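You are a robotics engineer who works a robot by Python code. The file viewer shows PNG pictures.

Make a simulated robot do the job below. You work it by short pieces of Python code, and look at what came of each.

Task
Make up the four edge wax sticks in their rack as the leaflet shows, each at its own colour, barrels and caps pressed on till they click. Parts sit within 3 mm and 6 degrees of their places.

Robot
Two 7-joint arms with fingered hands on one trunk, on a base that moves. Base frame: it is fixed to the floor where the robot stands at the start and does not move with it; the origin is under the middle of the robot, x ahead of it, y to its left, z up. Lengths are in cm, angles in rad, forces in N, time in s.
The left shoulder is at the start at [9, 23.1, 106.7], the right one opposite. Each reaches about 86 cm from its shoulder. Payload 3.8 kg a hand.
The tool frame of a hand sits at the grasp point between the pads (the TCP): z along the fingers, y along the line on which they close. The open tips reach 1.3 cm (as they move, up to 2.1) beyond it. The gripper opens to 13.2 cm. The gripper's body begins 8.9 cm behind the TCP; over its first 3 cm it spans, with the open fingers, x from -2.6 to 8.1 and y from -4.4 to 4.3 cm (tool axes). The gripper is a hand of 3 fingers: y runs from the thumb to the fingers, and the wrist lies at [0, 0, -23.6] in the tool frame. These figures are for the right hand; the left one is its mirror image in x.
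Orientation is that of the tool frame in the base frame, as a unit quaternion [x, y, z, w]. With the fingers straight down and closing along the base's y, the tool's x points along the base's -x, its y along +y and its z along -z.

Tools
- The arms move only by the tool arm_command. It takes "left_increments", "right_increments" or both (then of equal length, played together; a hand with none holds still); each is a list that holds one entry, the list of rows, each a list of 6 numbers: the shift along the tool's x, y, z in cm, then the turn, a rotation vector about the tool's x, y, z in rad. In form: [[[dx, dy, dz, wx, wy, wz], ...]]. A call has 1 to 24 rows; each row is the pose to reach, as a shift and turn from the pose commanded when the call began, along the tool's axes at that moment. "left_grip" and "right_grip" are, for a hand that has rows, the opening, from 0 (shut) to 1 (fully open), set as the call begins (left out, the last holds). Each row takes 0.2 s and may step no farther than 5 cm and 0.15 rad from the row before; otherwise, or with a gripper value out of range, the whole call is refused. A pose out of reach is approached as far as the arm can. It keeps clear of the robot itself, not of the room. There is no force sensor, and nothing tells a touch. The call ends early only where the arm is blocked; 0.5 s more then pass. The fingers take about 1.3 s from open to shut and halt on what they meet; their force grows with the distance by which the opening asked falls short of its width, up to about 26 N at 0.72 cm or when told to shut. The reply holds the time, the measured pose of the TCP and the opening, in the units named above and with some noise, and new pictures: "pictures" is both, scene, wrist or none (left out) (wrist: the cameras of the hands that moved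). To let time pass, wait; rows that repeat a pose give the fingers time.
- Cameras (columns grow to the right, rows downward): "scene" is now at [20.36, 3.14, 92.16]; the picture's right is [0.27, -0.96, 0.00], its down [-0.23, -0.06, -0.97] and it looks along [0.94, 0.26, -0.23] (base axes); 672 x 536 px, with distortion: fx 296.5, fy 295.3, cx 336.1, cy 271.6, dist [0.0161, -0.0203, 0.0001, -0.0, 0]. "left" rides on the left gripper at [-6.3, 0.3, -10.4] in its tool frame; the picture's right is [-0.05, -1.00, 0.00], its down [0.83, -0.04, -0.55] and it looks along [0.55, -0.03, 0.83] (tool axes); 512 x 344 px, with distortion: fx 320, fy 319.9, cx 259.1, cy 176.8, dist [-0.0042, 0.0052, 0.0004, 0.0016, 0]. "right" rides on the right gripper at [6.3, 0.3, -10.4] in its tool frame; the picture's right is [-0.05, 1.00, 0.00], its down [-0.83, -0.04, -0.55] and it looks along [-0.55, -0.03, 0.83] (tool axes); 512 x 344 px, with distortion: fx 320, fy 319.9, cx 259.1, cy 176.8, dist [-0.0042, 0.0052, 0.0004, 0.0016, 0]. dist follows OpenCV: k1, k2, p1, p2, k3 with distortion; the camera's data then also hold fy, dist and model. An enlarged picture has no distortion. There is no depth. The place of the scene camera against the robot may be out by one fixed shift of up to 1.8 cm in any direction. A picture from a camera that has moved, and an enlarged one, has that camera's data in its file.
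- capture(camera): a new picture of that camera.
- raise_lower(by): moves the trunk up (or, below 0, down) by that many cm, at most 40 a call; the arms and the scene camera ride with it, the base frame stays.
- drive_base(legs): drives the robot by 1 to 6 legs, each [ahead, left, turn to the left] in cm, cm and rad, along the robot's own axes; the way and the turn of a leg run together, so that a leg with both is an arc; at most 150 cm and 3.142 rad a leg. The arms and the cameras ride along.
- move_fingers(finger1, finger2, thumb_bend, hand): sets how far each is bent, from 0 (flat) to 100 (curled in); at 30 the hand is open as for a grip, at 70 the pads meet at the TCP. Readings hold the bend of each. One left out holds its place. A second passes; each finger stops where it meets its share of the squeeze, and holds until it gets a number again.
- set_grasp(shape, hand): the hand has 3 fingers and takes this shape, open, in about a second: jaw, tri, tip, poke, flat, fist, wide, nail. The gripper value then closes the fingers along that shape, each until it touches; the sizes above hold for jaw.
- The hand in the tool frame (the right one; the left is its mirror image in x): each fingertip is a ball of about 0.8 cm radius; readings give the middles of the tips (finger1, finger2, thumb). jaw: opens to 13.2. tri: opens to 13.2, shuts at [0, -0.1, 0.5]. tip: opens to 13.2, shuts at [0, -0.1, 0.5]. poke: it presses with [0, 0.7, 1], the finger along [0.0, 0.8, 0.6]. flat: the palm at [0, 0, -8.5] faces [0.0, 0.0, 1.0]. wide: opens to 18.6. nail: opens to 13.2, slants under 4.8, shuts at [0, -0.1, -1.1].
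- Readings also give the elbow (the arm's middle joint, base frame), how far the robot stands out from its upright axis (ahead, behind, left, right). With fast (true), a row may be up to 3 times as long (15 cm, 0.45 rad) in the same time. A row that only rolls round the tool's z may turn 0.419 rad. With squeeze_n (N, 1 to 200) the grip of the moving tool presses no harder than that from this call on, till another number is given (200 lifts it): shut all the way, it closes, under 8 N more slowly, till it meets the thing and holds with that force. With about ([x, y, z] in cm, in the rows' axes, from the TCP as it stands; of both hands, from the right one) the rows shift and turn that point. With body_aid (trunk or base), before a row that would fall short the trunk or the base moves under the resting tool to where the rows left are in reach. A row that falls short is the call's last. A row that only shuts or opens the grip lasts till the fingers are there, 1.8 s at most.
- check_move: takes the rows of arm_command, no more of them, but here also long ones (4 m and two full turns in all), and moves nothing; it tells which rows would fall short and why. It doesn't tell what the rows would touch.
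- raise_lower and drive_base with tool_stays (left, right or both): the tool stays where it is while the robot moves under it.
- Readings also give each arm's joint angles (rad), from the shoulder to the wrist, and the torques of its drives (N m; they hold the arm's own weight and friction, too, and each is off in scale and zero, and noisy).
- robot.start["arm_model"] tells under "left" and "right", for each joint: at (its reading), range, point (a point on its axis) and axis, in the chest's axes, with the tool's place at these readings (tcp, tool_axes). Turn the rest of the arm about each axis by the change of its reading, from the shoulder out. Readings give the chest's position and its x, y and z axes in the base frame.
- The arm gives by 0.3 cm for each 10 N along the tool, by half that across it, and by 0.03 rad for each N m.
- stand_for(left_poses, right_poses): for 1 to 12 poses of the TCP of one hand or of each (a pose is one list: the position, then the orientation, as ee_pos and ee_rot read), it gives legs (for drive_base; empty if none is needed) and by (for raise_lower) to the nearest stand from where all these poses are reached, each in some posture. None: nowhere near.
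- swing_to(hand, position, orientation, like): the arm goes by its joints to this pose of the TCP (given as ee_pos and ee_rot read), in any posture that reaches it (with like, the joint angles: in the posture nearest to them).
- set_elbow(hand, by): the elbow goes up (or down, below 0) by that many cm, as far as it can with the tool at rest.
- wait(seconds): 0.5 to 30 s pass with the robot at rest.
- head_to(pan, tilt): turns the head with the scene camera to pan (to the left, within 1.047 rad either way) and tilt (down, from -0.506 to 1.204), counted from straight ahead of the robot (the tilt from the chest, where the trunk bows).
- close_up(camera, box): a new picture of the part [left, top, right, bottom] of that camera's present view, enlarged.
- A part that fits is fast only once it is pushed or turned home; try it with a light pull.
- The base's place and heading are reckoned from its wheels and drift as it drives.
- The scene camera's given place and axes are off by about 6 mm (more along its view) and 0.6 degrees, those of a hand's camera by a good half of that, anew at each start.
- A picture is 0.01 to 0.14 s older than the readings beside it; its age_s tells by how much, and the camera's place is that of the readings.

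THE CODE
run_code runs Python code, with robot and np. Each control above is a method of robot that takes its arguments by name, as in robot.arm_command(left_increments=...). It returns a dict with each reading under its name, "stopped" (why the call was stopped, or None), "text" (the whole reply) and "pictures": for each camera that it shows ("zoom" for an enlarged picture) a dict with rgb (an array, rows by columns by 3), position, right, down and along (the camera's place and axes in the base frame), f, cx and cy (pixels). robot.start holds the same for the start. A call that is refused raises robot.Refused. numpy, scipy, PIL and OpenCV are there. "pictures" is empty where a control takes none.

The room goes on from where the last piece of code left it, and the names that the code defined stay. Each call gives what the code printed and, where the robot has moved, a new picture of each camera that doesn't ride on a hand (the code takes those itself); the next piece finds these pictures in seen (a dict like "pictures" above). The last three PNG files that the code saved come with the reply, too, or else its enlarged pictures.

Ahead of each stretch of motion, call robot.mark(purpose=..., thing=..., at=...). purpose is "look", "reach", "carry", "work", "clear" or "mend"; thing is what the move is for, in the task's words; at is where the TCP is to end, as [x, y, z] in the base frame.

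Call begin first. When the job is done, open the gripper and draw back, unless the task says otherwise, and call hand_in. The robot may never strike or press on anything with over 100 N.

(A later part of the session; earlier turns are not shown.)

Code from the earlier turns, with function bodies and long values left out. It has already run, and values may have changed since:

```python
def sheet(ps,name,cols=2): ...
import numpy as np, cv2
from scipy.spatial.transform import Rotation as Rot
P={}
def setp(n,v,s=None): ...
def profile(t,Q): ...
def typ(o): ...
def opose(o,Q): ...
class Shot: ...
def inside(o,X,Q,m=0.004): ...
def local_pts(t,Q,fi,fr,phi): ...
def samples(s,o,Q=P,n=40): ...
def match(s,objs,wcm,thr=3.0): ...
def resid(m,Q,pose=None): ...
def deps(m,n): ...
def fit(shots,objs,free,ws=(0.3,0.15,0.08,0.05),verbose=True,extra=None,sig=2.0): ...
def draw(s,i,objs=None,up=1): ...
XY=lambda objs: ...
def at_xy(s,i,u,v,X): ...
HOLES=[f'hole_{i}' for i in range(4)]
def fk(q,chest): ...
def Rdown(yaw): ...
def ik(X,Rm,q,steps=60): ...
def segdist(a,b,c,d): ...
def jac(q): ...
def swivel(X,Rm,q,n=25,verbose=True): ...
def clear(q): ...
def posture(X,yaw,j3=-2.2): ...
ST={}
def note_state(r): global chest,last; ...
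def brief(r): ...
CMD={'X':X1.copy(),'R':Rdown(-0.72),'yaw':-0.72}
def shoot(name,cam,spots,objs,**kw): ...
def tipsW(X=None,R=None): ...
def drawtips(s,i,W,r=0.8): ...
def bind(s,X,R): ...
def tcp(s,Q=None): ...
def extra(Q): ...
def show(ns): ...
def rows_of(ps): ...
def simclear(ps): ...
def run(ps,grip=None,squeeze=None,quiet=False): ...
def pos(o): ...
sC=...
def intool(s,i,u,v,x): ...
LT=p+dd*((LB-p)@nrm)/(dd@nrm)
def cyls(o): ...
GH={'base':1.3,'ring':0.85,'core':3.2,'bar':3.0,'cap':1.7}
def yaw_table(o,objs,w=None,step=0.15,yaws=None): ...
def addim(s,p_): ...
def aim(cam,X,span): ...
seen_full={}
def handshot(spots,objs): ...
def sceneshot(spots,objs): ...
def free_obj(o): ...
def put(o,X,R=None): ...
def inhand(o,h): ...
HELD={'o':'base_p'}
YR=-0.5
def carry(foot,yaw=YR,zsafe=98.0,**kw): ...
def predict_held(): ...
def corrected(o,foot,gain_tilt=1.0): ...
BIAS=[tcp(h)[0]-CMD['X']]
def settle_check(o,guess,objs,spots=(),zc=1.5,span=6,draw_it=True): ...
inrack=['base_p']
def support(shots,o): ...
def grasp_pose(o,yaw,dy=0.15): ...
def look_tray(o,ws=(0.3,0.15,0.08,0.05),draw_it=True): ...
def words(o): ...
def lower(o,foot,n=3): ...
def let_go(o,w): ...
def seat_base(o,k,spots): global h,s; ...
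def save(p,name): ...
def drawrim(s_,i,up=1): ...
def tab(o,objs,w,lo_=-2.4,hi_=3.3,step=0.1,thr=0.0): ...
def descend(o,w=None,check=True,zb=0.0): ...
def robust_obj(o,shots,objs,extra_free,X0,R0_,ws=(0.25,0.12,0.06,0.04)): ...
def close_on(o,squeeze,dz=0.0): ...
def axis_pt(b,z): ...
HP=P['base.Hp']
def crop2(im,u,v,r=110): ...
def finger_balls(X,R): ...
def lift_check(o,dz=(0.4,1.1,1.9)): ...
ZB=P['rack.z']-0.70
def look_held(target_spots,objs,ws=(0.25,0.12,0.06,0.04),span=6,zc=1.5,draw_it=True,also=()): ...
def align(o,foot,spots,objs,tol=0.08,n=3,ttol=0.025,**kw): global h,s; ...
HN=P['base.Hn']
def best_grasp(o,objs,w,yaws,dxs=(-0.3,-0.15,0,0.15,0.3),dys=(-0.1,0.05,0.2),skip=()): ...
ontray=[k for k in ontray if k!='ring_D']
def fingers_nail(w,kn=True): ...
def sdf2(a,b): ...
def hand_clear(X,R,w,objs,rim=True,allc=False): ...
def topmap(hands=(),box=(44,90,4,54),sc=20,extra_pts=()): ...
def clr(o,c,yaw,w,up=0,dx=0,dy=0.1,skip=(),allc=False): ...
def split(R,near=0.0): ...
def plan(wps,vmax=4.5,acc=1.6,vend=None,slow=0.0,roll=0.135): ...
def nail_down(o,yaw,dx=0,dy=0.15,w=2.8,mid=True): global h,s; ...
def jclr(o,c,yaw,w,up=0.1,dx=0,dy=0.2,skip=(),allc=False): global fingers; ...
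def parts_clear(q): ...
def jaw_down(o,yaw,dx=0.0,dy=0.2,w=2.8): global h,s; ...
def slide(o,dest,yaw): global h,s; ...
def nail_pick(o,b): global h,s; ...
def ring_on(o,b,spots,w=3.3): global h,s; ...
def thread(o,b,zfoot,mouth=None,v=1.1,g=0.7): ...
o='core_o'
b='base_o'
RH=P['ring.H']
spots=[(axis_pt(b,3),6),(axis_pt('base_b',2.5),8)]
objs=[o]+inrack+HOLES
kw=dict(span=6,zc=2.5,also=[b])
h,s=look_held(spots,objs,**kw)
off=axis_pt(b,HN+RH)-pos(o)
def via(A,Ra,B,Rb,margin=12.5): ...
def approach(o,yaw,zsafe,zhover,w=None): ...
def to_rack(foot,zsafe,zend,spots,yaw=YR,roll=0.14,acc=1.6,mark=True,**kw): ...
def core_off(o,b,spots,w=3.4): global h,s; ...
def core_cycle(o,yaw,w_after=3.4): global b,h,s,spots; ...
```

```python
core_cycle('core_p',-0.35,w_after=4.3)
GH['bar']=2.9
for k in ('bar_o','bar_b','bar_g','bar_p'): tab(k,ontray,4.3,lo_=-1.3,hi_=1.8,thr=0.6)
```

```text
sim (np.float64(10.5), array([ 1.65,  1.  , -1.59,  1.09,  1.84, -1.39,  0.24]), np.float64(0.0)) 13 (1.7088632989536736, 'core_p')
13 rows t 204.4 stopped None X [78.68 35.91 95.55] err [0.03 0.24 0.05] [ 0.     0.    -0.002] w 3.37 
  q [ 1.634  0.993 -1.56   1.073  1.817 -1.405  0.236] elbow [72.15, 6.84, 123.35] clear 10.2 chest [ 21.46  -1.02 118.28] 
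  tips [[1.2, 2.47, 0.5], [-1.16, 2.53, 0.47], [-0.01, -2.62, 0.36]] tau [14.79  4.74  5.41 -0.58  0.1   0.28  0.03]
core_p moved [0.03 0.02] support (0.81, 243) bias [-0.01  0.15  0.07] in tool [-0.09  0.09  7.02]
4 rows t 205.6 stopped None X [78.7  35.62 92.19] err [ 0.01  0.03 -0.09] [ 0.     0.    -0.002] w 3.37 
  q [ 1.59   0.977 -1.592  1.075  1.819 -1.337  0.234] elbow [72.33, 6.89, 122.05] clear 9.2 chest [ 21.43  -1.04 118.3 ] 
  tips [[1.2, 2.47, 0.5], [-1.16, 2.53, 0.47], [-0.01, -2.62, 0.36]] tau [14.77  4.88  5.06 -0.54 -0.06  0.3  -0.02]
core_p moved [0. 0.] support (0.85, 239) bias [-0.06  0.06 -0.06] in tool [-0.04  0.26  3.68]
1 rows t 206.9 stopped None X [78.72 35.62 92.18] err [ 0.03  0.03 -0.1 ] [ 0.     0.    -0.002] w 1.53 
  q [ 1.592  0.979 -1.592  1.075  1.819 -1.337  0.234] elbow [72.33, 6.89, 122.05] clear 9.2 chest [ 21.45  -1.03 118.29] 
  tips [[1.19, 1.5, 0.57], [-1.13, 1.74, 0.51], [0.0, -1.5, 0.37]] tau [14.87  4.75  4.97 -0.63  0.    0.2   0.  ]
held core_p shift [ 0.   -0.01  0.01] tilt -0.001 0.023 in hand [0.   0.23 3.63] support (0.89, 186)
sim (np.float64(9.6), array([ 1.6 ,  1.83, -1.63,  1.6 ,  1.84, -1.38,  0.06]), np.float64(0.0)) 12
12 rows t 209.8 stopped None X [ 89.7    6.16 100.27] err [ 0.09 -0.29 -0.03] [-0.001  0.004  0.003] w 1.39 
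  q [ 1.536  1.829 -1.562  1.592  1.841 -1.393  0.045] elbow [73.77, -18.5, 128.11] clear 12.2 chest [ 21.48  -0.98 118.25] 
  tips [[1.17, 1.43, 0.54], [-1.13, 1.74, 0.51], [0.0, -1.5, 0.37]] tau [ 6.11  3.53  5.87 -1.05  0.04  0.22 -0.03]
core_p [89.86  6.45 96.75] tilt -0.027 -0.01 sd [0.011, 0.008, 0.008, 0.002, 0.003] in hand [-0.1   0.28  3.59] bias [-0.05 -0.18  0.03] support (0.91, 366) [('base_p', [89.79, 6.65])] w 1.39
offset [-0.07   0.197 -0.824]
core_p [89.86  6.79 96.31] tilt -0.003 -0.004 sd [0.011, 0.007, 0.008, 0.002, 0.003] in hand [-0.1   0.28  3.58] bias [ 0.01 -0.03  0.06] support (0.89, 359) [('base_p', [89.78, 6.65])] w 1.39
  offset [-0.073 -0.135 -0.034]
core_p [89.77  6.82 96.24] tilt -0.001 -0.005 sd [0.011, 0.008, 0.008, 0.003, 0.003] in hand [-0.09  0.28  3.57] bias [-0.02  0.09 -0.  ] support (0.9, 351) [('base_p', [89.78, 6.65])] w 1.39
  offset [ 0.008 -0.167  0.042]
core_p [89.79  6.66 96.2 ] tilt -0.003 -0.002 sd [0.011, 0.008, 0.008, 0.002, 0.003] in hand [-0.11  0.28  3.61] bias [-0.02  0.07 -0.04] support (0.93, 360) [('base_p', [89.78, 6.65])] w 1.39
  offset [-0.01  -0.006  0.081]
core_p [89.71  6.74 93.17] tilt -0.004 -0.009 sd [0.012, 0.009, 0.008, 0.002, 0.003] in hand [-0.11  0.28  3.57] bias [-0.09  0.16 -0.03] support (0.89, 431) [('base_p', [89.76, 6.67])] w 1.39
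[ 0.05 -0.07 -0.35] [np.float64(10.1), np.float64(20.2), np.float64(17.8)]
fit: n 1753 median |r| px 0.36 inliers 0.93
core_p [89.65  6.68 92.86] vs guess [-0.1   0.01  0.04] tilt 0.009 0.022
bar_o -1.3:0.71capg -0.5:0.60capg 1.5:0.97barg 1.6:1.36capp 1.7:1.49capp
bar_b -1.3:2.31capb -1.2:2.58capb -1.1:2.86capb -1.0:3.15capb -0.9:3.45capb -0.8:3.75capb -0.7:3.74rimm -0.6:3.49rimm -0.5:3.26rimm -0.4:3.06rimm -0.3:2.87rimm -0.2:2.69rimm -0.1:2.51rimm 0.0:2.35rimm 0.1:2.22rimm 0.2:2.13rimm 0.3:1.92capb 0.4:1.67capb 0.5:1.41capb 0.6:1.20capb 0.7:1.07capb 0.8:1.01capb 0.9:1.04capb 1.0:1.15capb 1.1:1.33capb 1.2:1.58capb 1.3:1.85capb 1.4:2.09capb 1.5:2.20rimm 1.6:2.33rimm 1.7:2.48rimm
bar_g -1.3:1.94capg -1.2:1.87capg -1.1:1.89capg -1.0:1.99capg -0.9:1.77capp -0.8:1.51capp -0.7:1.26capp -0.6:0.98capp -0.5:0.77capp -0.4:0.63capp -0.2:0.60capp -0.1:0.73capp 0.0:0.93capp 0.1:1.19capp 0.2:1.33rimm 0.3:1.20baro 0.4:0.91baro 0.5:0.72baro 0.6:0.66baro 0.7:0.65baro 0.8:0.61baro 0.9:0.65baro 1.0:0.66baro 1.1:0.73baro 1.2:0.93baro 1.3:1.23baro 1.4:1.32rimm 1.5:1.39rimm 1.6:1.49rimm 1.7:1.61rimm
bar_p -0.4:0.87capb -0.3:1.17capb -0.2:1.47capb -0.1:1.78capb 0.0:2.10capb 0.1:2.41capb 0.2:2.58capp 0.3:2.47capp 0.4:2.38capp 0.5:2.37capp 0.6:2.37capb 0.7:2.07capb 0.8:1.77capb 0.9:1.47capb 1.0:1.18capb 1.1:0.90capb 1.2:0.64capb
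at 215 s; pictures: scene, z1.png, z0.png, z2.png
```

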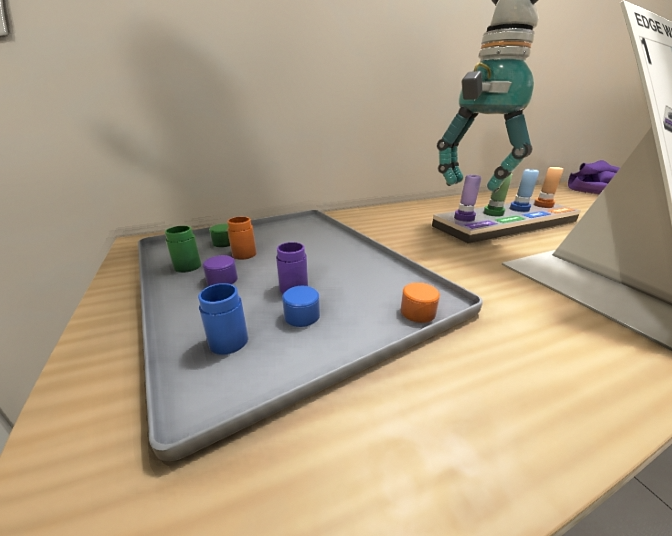

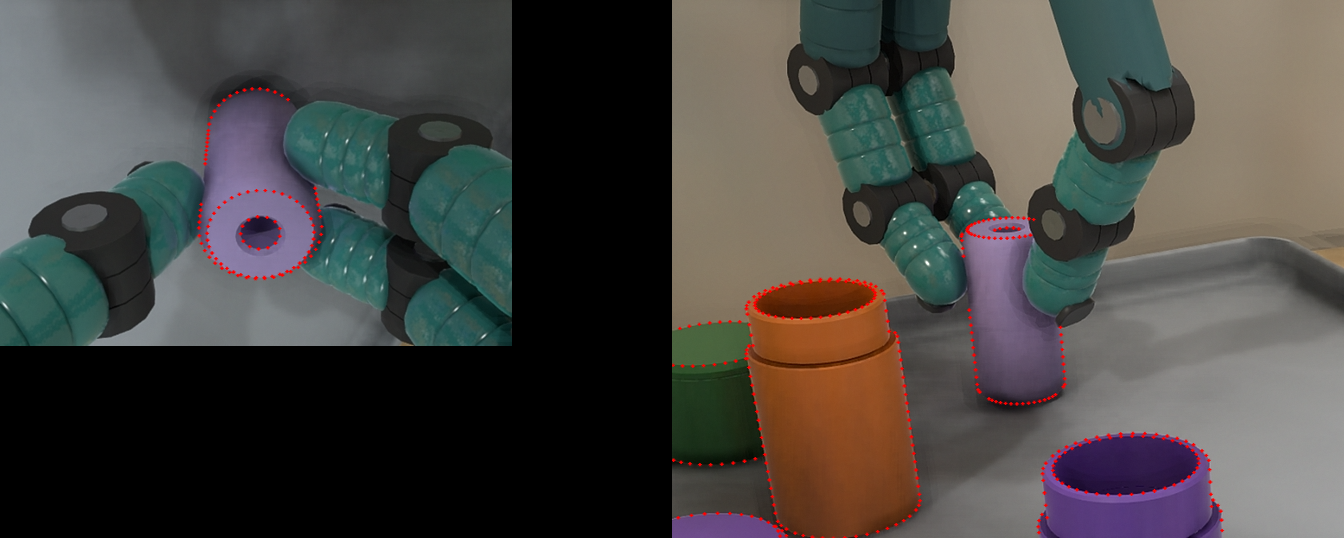

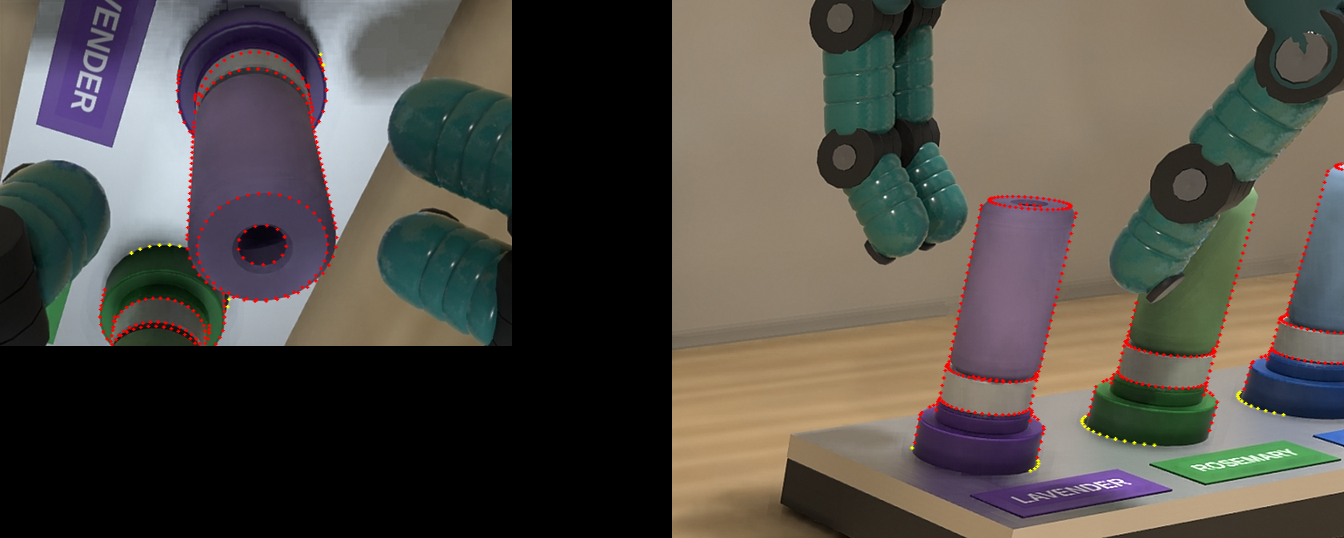

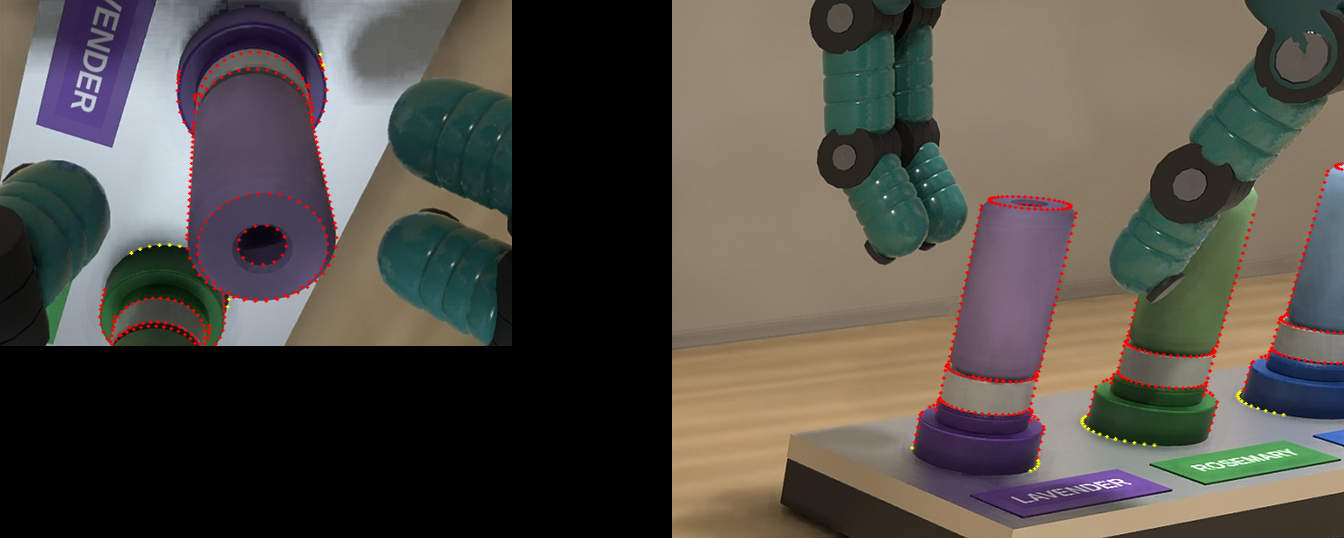

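```python
for k in inrack:
    if typ(k)=='core': c_=axis_pt(k,4.0); put(k,[c_[0],c_[1],ZB+HN+RH+0.03])
    if typ(k)=='ring': c_=pos(k); put(k,[c_[0],c_[1],ZB+HN+0.02])
ZC=ZB+HN+RH+0.03+P['core.H']; print(ZC)
o='bar_p'; GH['bar']=3.0
h,s=approach(o,0.1,99.6,96.0)
h,s=descend(o); h,s=close_on(o,20)
b='base_p'; c='core_p'
def rack_spots(b,z=4.5):
    nb=sorted([k for k in inrack if typ(k)=='base' and k!=b],key=lambda k:np.linalg.norm(pos(k)-pos(b)))[:2]
    return [(axis_pt(b,z),7)]+[(axis_pt(k,3.5),9) for k in nb]
spots=rack_spots(b); kw=dict(span=7,zc=2.5,also=[b,c]); objs=[o]+inrack+HOLES
h,s=to_rack(np.r_[pos(c)[:2],ZC+0.75],101.8,ZB+P['base.H'],spots,**kw); print('offset',(np.r_[pos(c)[:2],ZC]-pos(o)).round(3))
```

```text
97.22731230279997
sim (np.float64(10.6), array([ 1.63,  1.27, -1.49,  1.92,  1.71, -1.36,  0.36]), np.float64(0.0)) 11 (1.5848530478806186, 'bar_p')
11 rows t 217.4 stopped None X [64.82 26.39 96.23] err [ 0.09 -0.    0.23] [-0.002  0.002  0.   ] w 4.24 
  q [ 1.677  1.264 -1.567  1.902  1.735 -1.323  0.349] elbow [74.63, -1.24, 126.65] clear 11.9 chest [ 21.42  -1.07 118.33] 
  tips [[1.22, 3.03, 0.55], [-1.25, 2.93, 0.48], [-0.04, -3.02, 0.46]] tau [11.3   3.7   6.09 -0.03  0.03  0.28 -0.03]
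bar_p moved [0.01 0.  ] support (0.99, 354) bias [ 0.11 -0.08  0.14] in tool [0.1  0.29 7.6 ]
5 rows t 218.9 stopped None X [64.73 26.35 92.16] err [ 0.07 -0.1   0.22] [-0.     0.004  0.   ] w 4.24 
  q [ 1.604  1.229 -1.588  1.897  1.663 -1.255  0.37 ] elbow [75.04, -0.26, 124.9] clear 10.0 chest [ 21.38  -0.96 118.19] 
  tips [[1.22, 3.03, 0.55], [-1.25, 2.93, 0.48], [-0.04, -3.02, 0.46]] tau [11.21  3.36  5.88 -0.13 -0.09  0.29  0.  ]
bar_p moved [-0. -0.] support (0.99, 378) bias [ 0.05 -0.12  0.19] in tool [-0.03  0.27  3.59]
1 rows t 220.3 stopped None X [64.72 26.36 92.16] err [ 0.06 -0.09  0.22] [-0.     0.004  0.   ] w 2.38 
  q [ 1.604  1.229 -1.588  1.897  1.663 -1.255  0.37 ] elbow [75.04, -0.26, 124.9] clear 10.0 chest [ 21.38  -0.96 118.19] 
  tips [[1.31, 2.01, 0.45], [-1.15, 2.12, 0.53], [-0.02, -1.89, 0.35]] tau [11.24  3.81  5.96  0.04  0.03  0.18  0.01]
held bar_p shift [-0.01  0.03  0.09] tilt -0.027 0.007 in hand [-0.04  0.29  3.47] support (0.97, 302)
sim (np.float64(10.5), array([ 1.61,  1.85, -1.61,  1.6 ,  1.86, -1.4 ,  0.04]), np.float64(0.0)) 12
12 rows t 223.3 stopped None X [ 89.59   6.42 101.42] err [ 0.08  0.08 -0.02] [-0.002 -0.005  0.001] w 2.33 
  q [ 1.553  1.845 -1.555  1.597  1.85  -1.401  0.045] elbow [73.62, -19.38, 128.33] clear 12.7 chest [ 21.44  -0.8  118.26] 
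  tips [[1.31, 2.01, 0.45], [-1.15, 2.12, 0.53], [-0.02, -1.89, 0.35]] tau [ 6.04  3.17  5.98 -1.   -0.12  0.23  0.03]
bar_p [89.78  6.63 97.95] tilt -0.004 -0.004 sd [0.013, 0.008, 0.007, 0.002, 0.002] in hand [-0.03  0.29  3.45] bias [ 0.03 -0.01 -0.04] support (0.97, 408) [('base_p', [89.75, 6.68]), ('core_p', [89.72, 6.65])] w 2.33
offset [-0.065  0.02  -0.723]
at 223 s; pictures: scene, z1.png, z0.png
```

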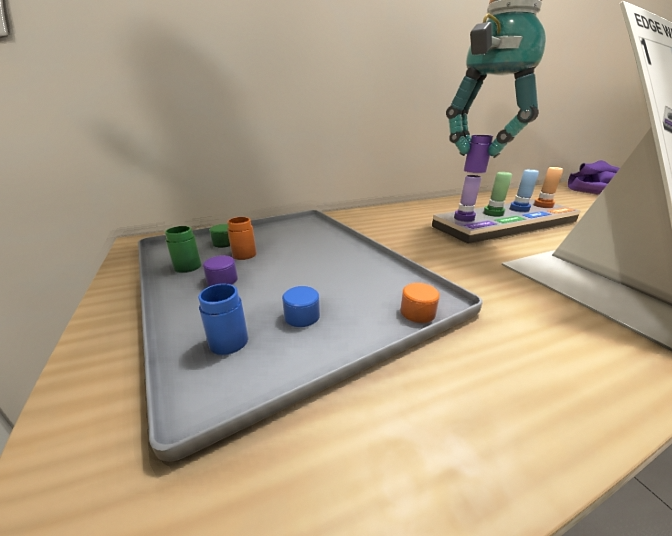

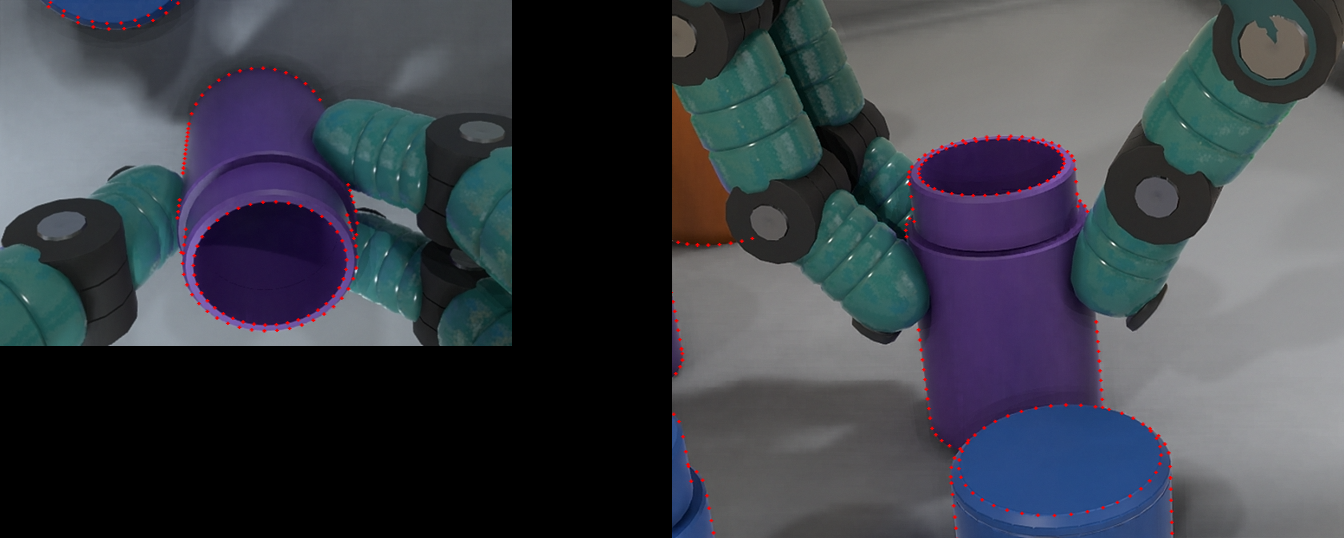

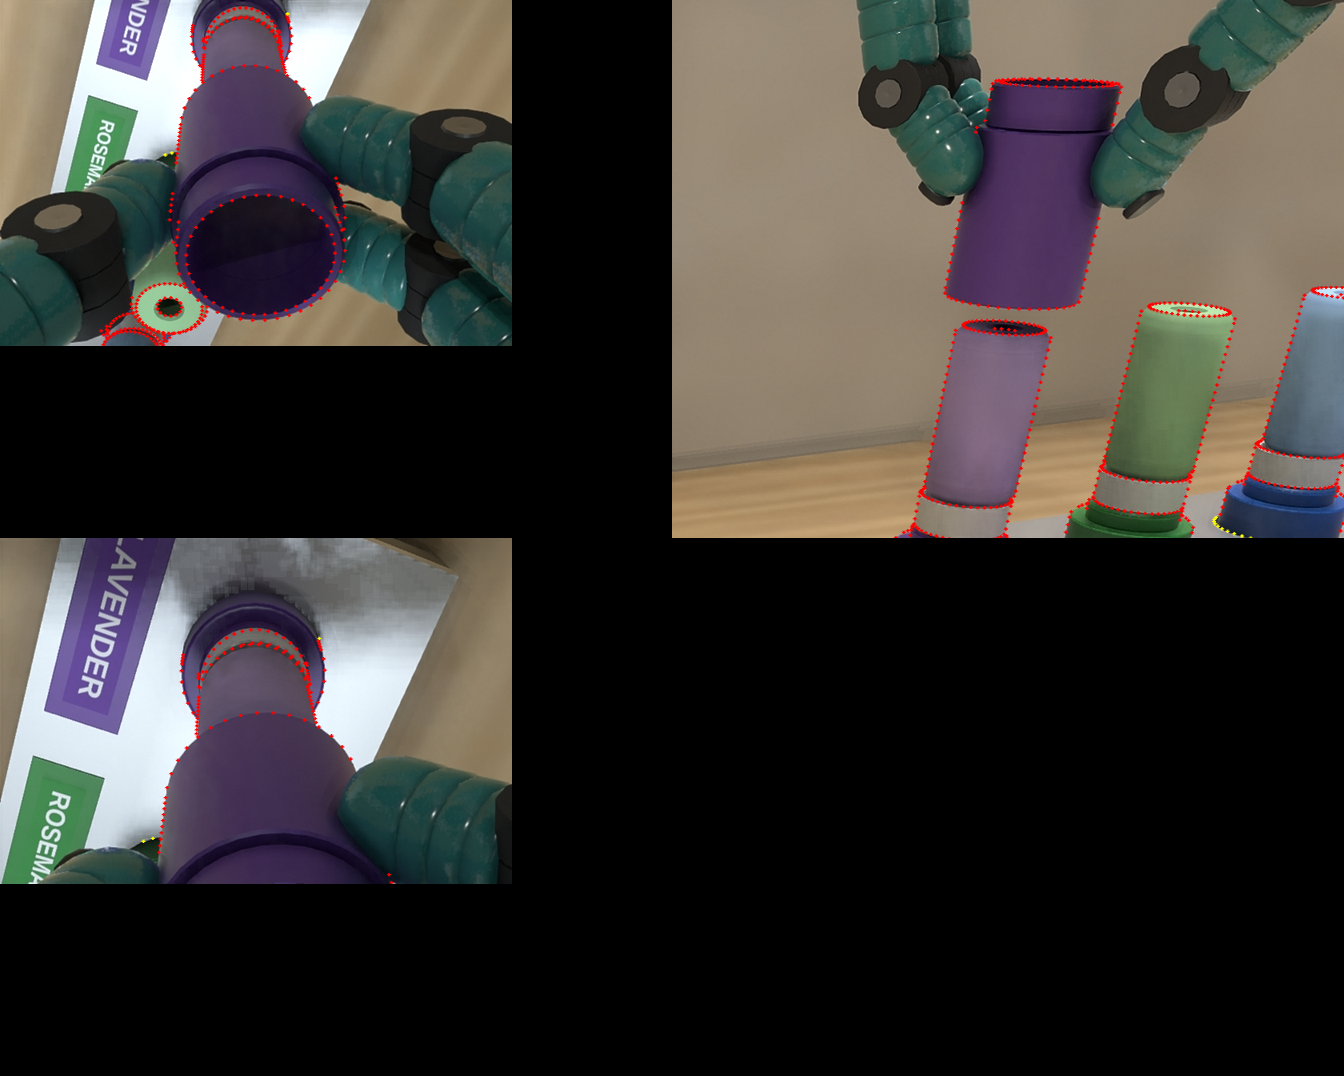

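```python
ZS_=ZB+P['base.H']
thread(o,b,ZB+HN+RH+0.35,mouth=ZC,v=1.2)
spots=rack_spots(b,2.0); kw=dict(span=7,zc=2.5,also=[b])
h,s=look_held(spots,objs,**kw); print('offset to seat',(np.r_[pos(b)[:2],ZS_]-pos(o)).round(3),ST['tau'])
```

```text
bar_p [89.58  6.64 93.27] tilt -0.005 -0.002 sd [0.013, 0.008, 0.007, 0.002, 0.002] in hand [-0.02  0.29  3.45] bias [-0.13 -0.03  0.06] support (0.98, 466) [('base_p', [89.73, 6.69])] w 2.33
offset to seat [ 0.145  0.045 -1.731] [ 6.44  4.35  5.88 -1.16 -0.05  0.27  0.02]
at 225 s; pictures: scene, z0.png
```

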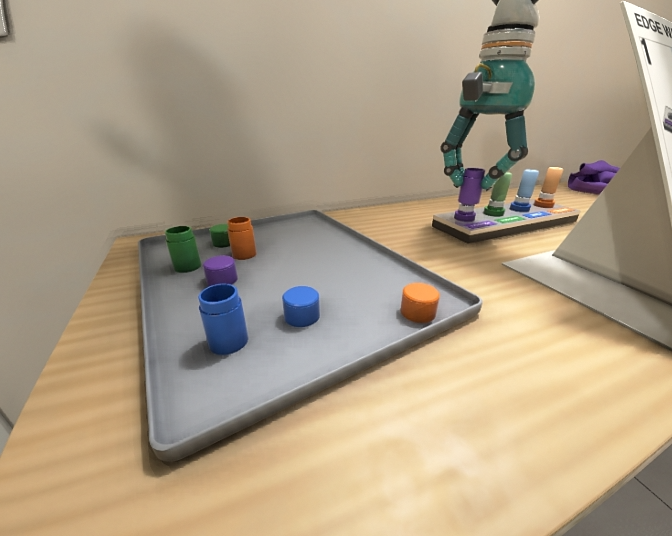

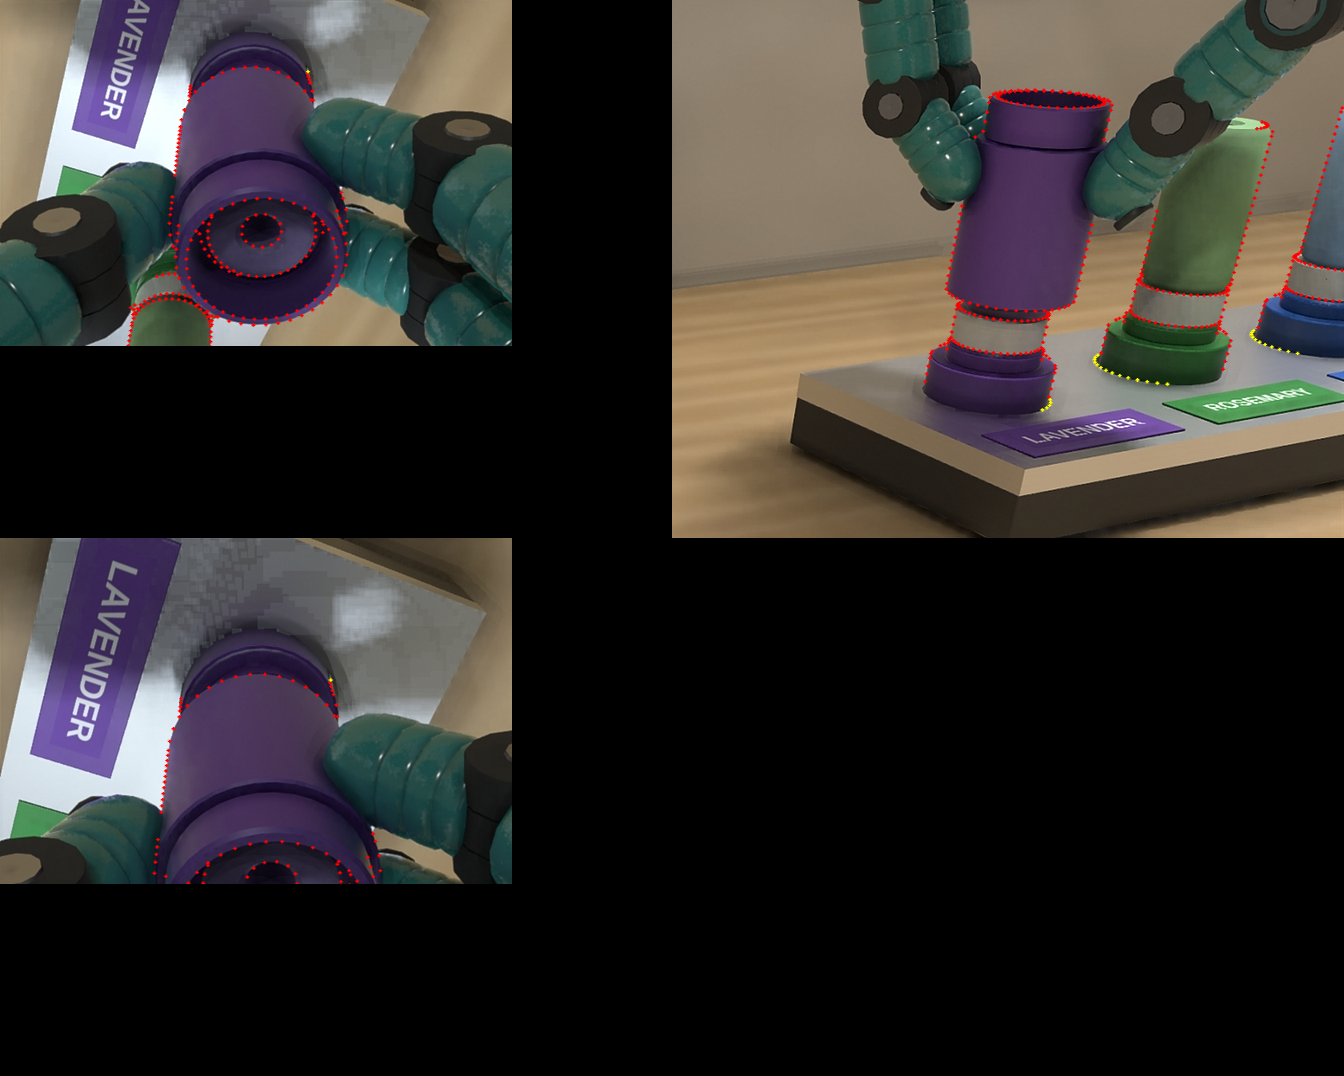

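```python
def force(tau0):
    J,_=jac(ST['q']); Jv=J[:3]*0.30; Jw=J[3:]
    W=np.array([1/0.7,1/0.7,1/0.35,1/0.35,1/0.1,1/0.08,1/0.04])
    return (-np.linalg.lstsq(Jv.T*W[:,None],(ST['tau']-tau0)*W,rcond=None)[0]).round(1)
tau0=ST['tau'].copy()
X,R=corrected(o,np.r_[pos(b)[:2]+[0.02,0],ZS_+0.05],0); X0=CMD['X'].copy()
run([(np.r_[X[:2],X0[2]+(X[2]-X0[2])*t],R) for t in (0.08,0.3,0.55,0.8,1.0)],quiet=True)
h,s=look_held(spots,objs,**kw); print('offset to seat',(np.r_[pos(b)[:2],ZS_]-pos(o)).round(3),'force',force(tau0),ST['tips'].tolist())
a=aim('scene',axis_pt(b,2.0),4); save(cv2.resize(a['rgb'][150:390,186:486],None,fx=3,fy=3,interpolation=cv2.INTER_CUBIC),'z1.png')
```

```text
bar_p [89.83  6.61 91.5 ] tilt 0.002 -0.011 sd [0.015, 0.009, 0.011, 0.002, 0.003] in hand [-0.04  0.28  3.46] bias [-0.07 -0.1  -0.03] support (0.97, 327) [('base_p', [89.74, 6.63])] w 2.31
offset to seat [-0.088  0.028  0.042] force [ 0.1 -0.3  4. ] [[1.17, 1.88, 0.47], [-1.15, 2.12, 0.53], [-0.02, -1.89, 0.35]]
at 227 s; pictures: scene, z0.png, z1.png
```

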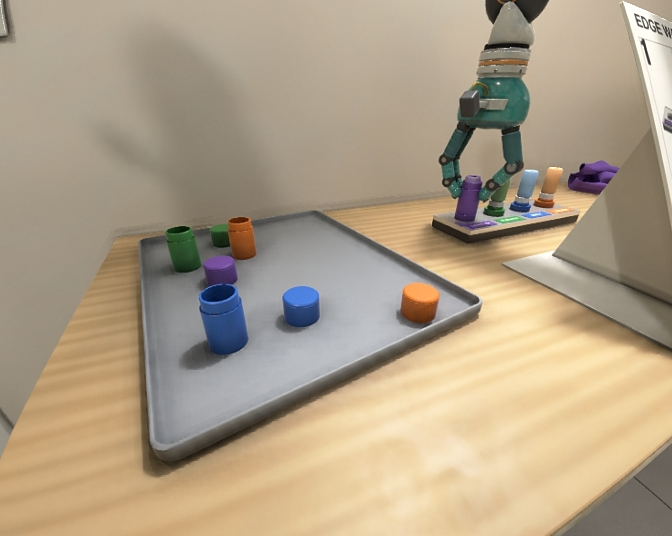

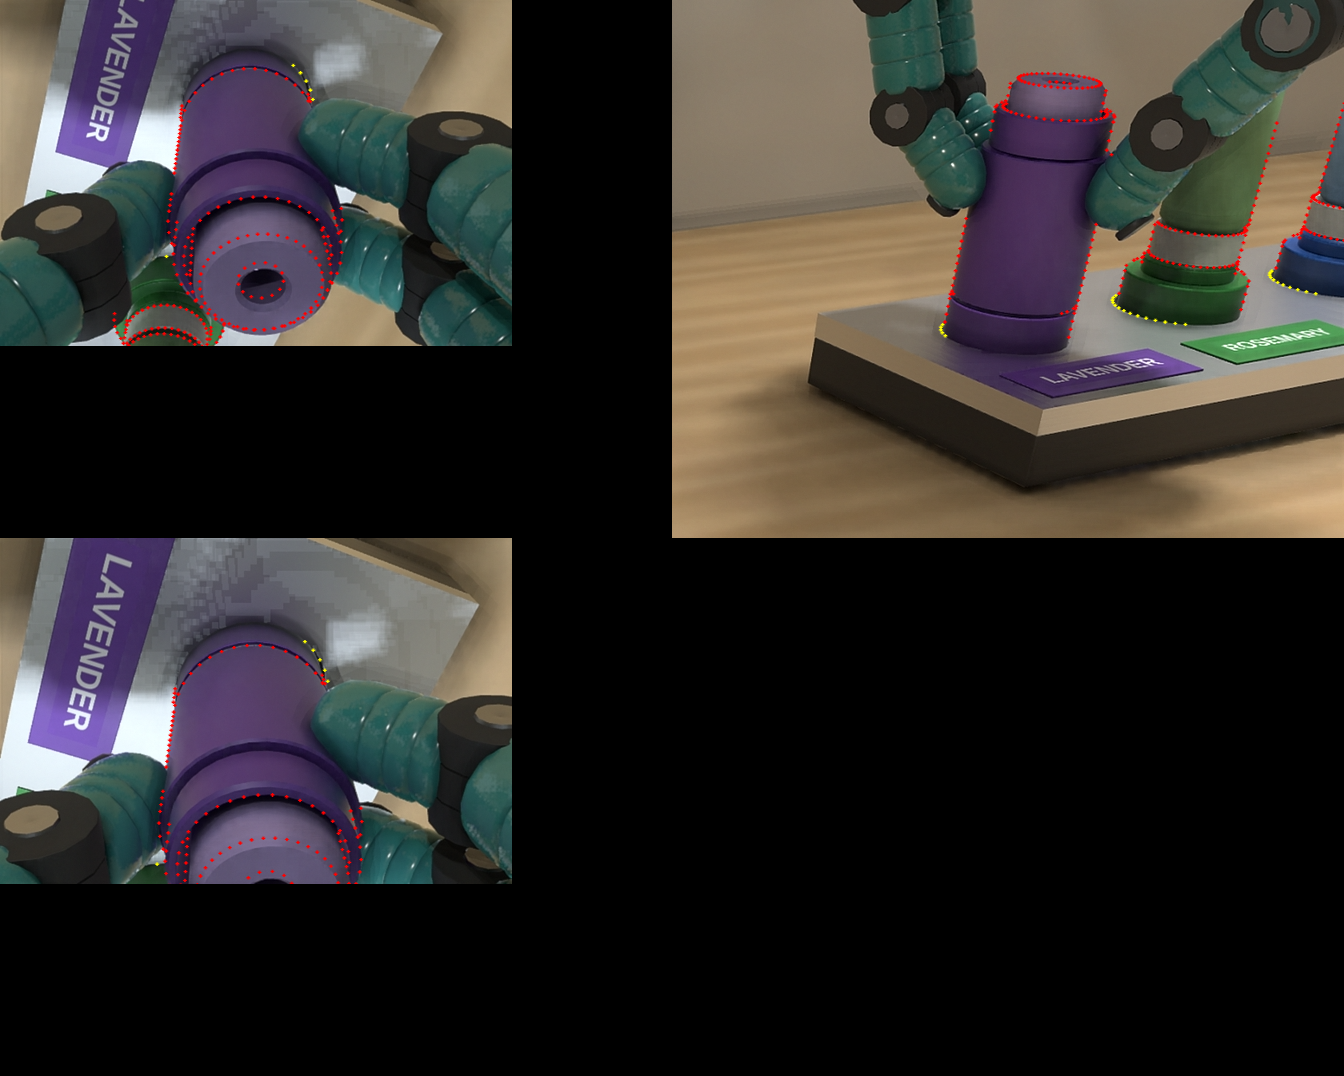

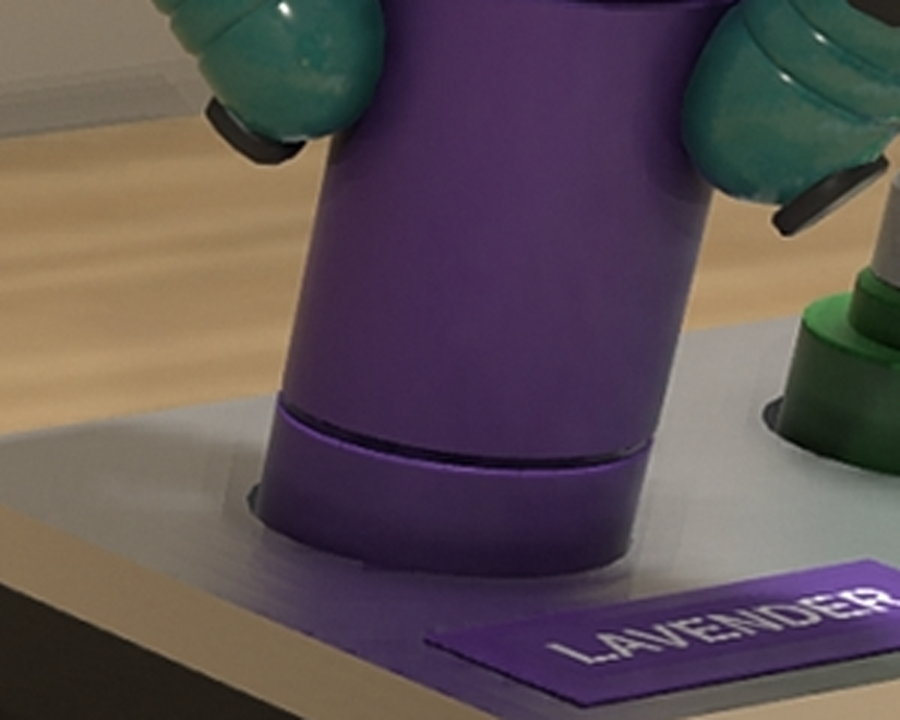

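```python
robot.mark(purpose='work',thing=words(o),at=[float(v) for v in CMD['X']])
Xs=CMD['X'].copy(); Rs_=CMD['R'].copy()
run([(Xs-[0,0,d],Rs_) for d in (0.2,0.45,0.7,0.7)],squeeze=26)
print('force',force(tau0))
h,s=look_held(spots,objs,**kw); print('offset to seat',(np.r_[pos(b)[:2],ZS_]-pos(o)).round(3))
def seam(b,z=2.0,name='z1.png'):
    seen_full['scene']=dict(robot.capture(camera='scene')['pictures']['scene']); seen_full['scene']['position']=seen_full['scene']['position']+(sC.pose()[0]-sC.p0)
    a=aim('scene',axis_pt(b,z),4); im=cv2.resize(a['rgb'][150:390,186:486],None,fx=3,fy=3,interpolation=cv2.INTER_CUBIC); save(im,name); return im
im1=seam(b)
```

```text
4 rows t 227.6 stopped None X [89.71  6.44 94.81] err [0.06 0.02 0.53] [-0.    -0.008  0.001] w 2.34 
  q [ 1.461  1.782 -1.663  1.593  1.841 -1.204  0.049] elbow [74.41, -18.15, 127.41] clear 8.7 chest [ 21.17  -1.15 118.49] 
  tips [[1.17, 1.88, 0.47], [-1.19, 2.03, 0.5], [-0.02, -1.89, 0.35]] tau [3.73 2.58 2.39 0.46 0.23 0.4  0.02]
force [ 0.7 -1.  11.6]
bar_p [89.83  6.7  91.41] tilt -0.004 -0.009 sd [0.021, 0.011, 0.012, 0.002, 0.004] in hand [-0.05  0.25  3.35] bias [-0.06  0.03  0.47] support (0.94, 285) [('base_p', [89.74, 6.7])] w 2.34
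offset to seat [-0.096  0.004  0.131]
at 228 s; pictures: scene, z0.png, z1.png
```

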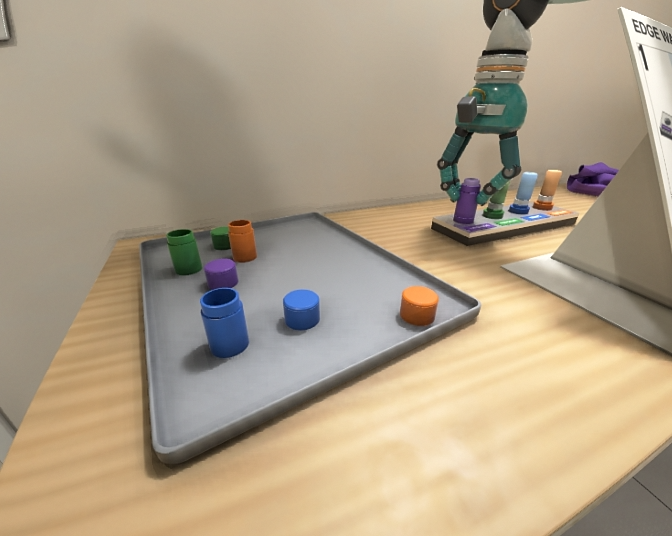

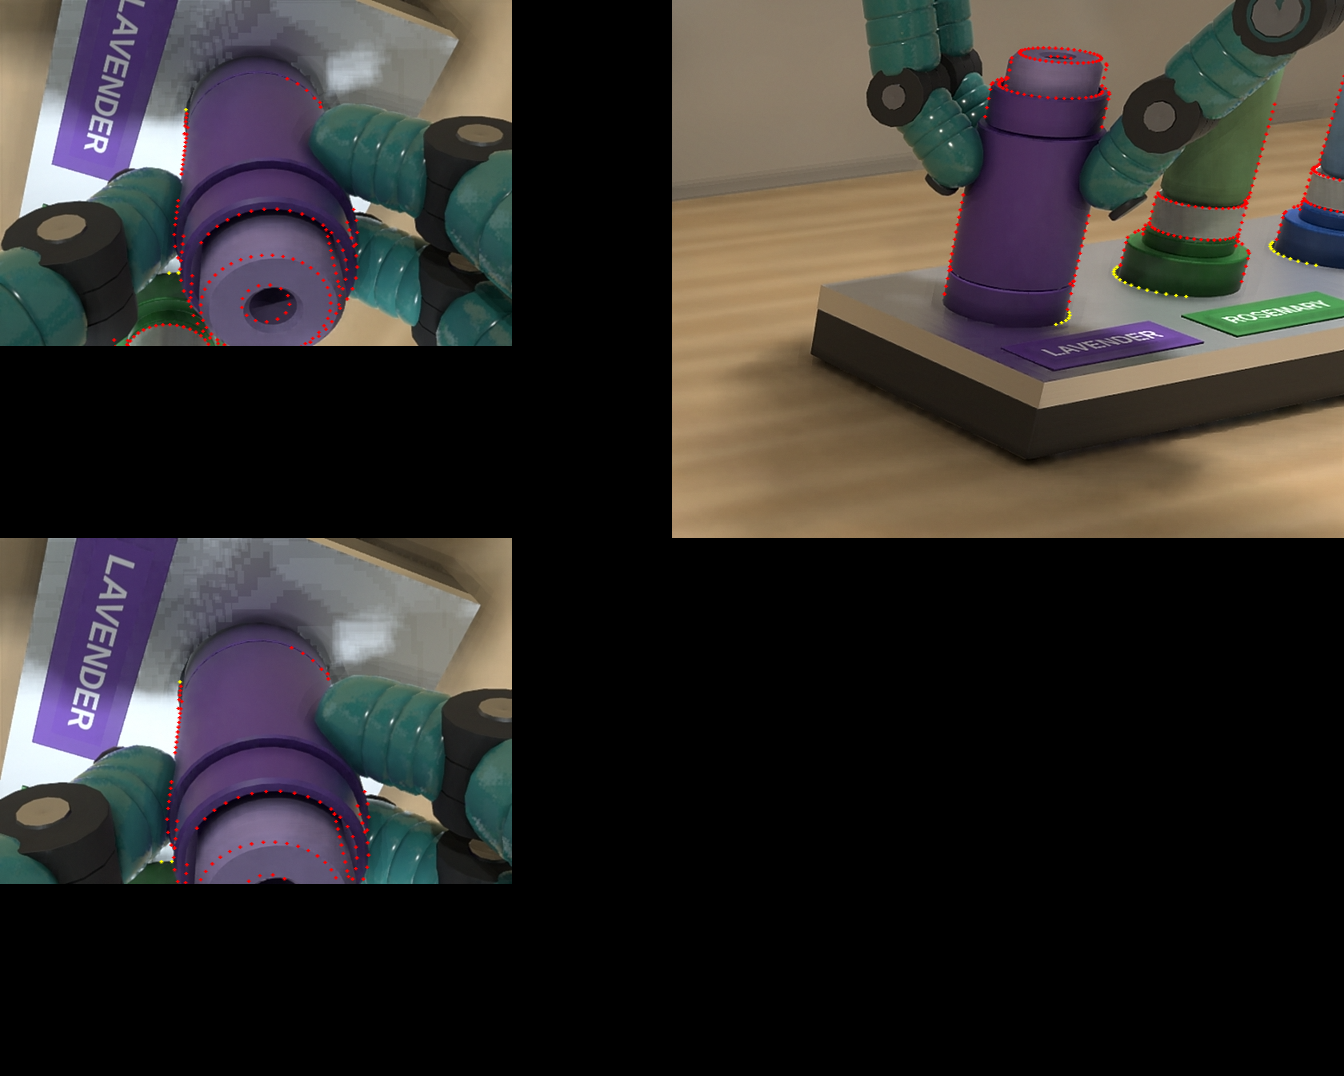

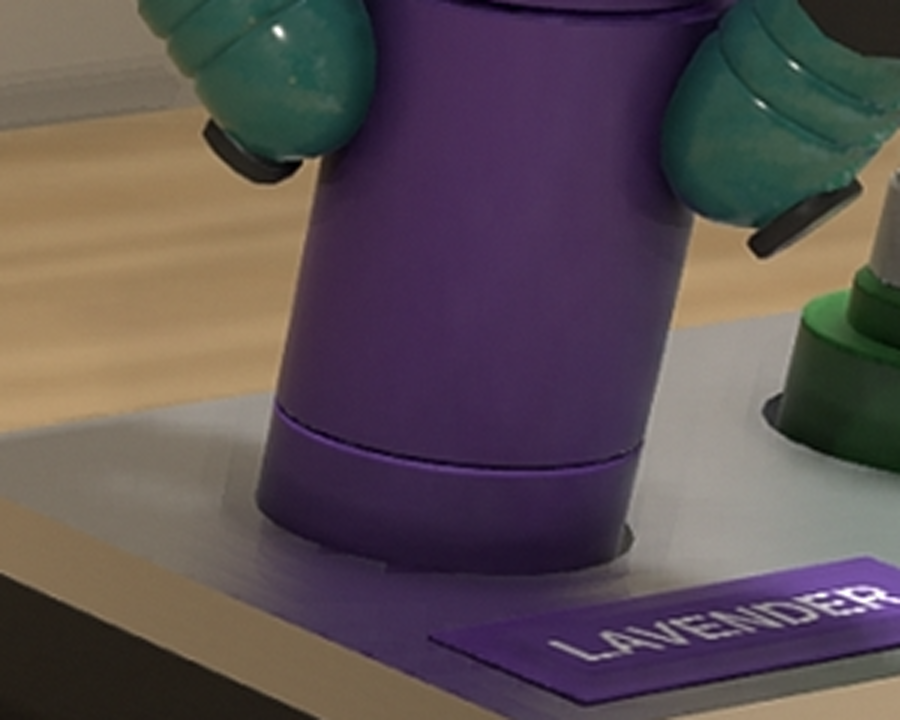

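```python
run([(Xs+[0,0,d],Rs_) for d in (-0.35,0.0,0.25,0.3)])
print('force',force(tau0))
h,s=look_held(spots,objs,span=7,zc=2.5); print('offset to seat',(np.r_[pos(b)[:2],ZS_]-pos(o)).round(3))
im2=seam(b)
```

```text
4 rows t 228.7 stopped None X [89.73  6.32 95.44] err [ 0.08 -0.1   0.16] [ 0.003 -0.002 -0.001] w 2.33 
  q [ 1.468  1.792 -1.653  1.597  1.848 -1.22   0.044] elbow [74.07, -18.57, 127.94] clear 9.0 chest [ 21.29  -1.08 118.36] 
  tips [[1.17, 1.88, 0.47], [-1.19, 2.03, 0.5], [-0.02, -1.89, 0.35]] tau [ 6.61  4.63  6.11 -0.97  0.16  0.41 -0.03]
force [ 0.5 -0.8 -0.2]
bar_p [89.83  6.7  91.85] tilt 0.008 -0.01 sd [0.017, 0.01, 0.011, 0.002, 0.003] in hand [-0.05  0.26  3.45] bias [-0.05 -0.    0.02] support (0.86, 403) [] w 2.33
offset to seat [-0.097  0.001 -0.31 ]
at 229 s; pictures: scene, z0.png, z1.png
```

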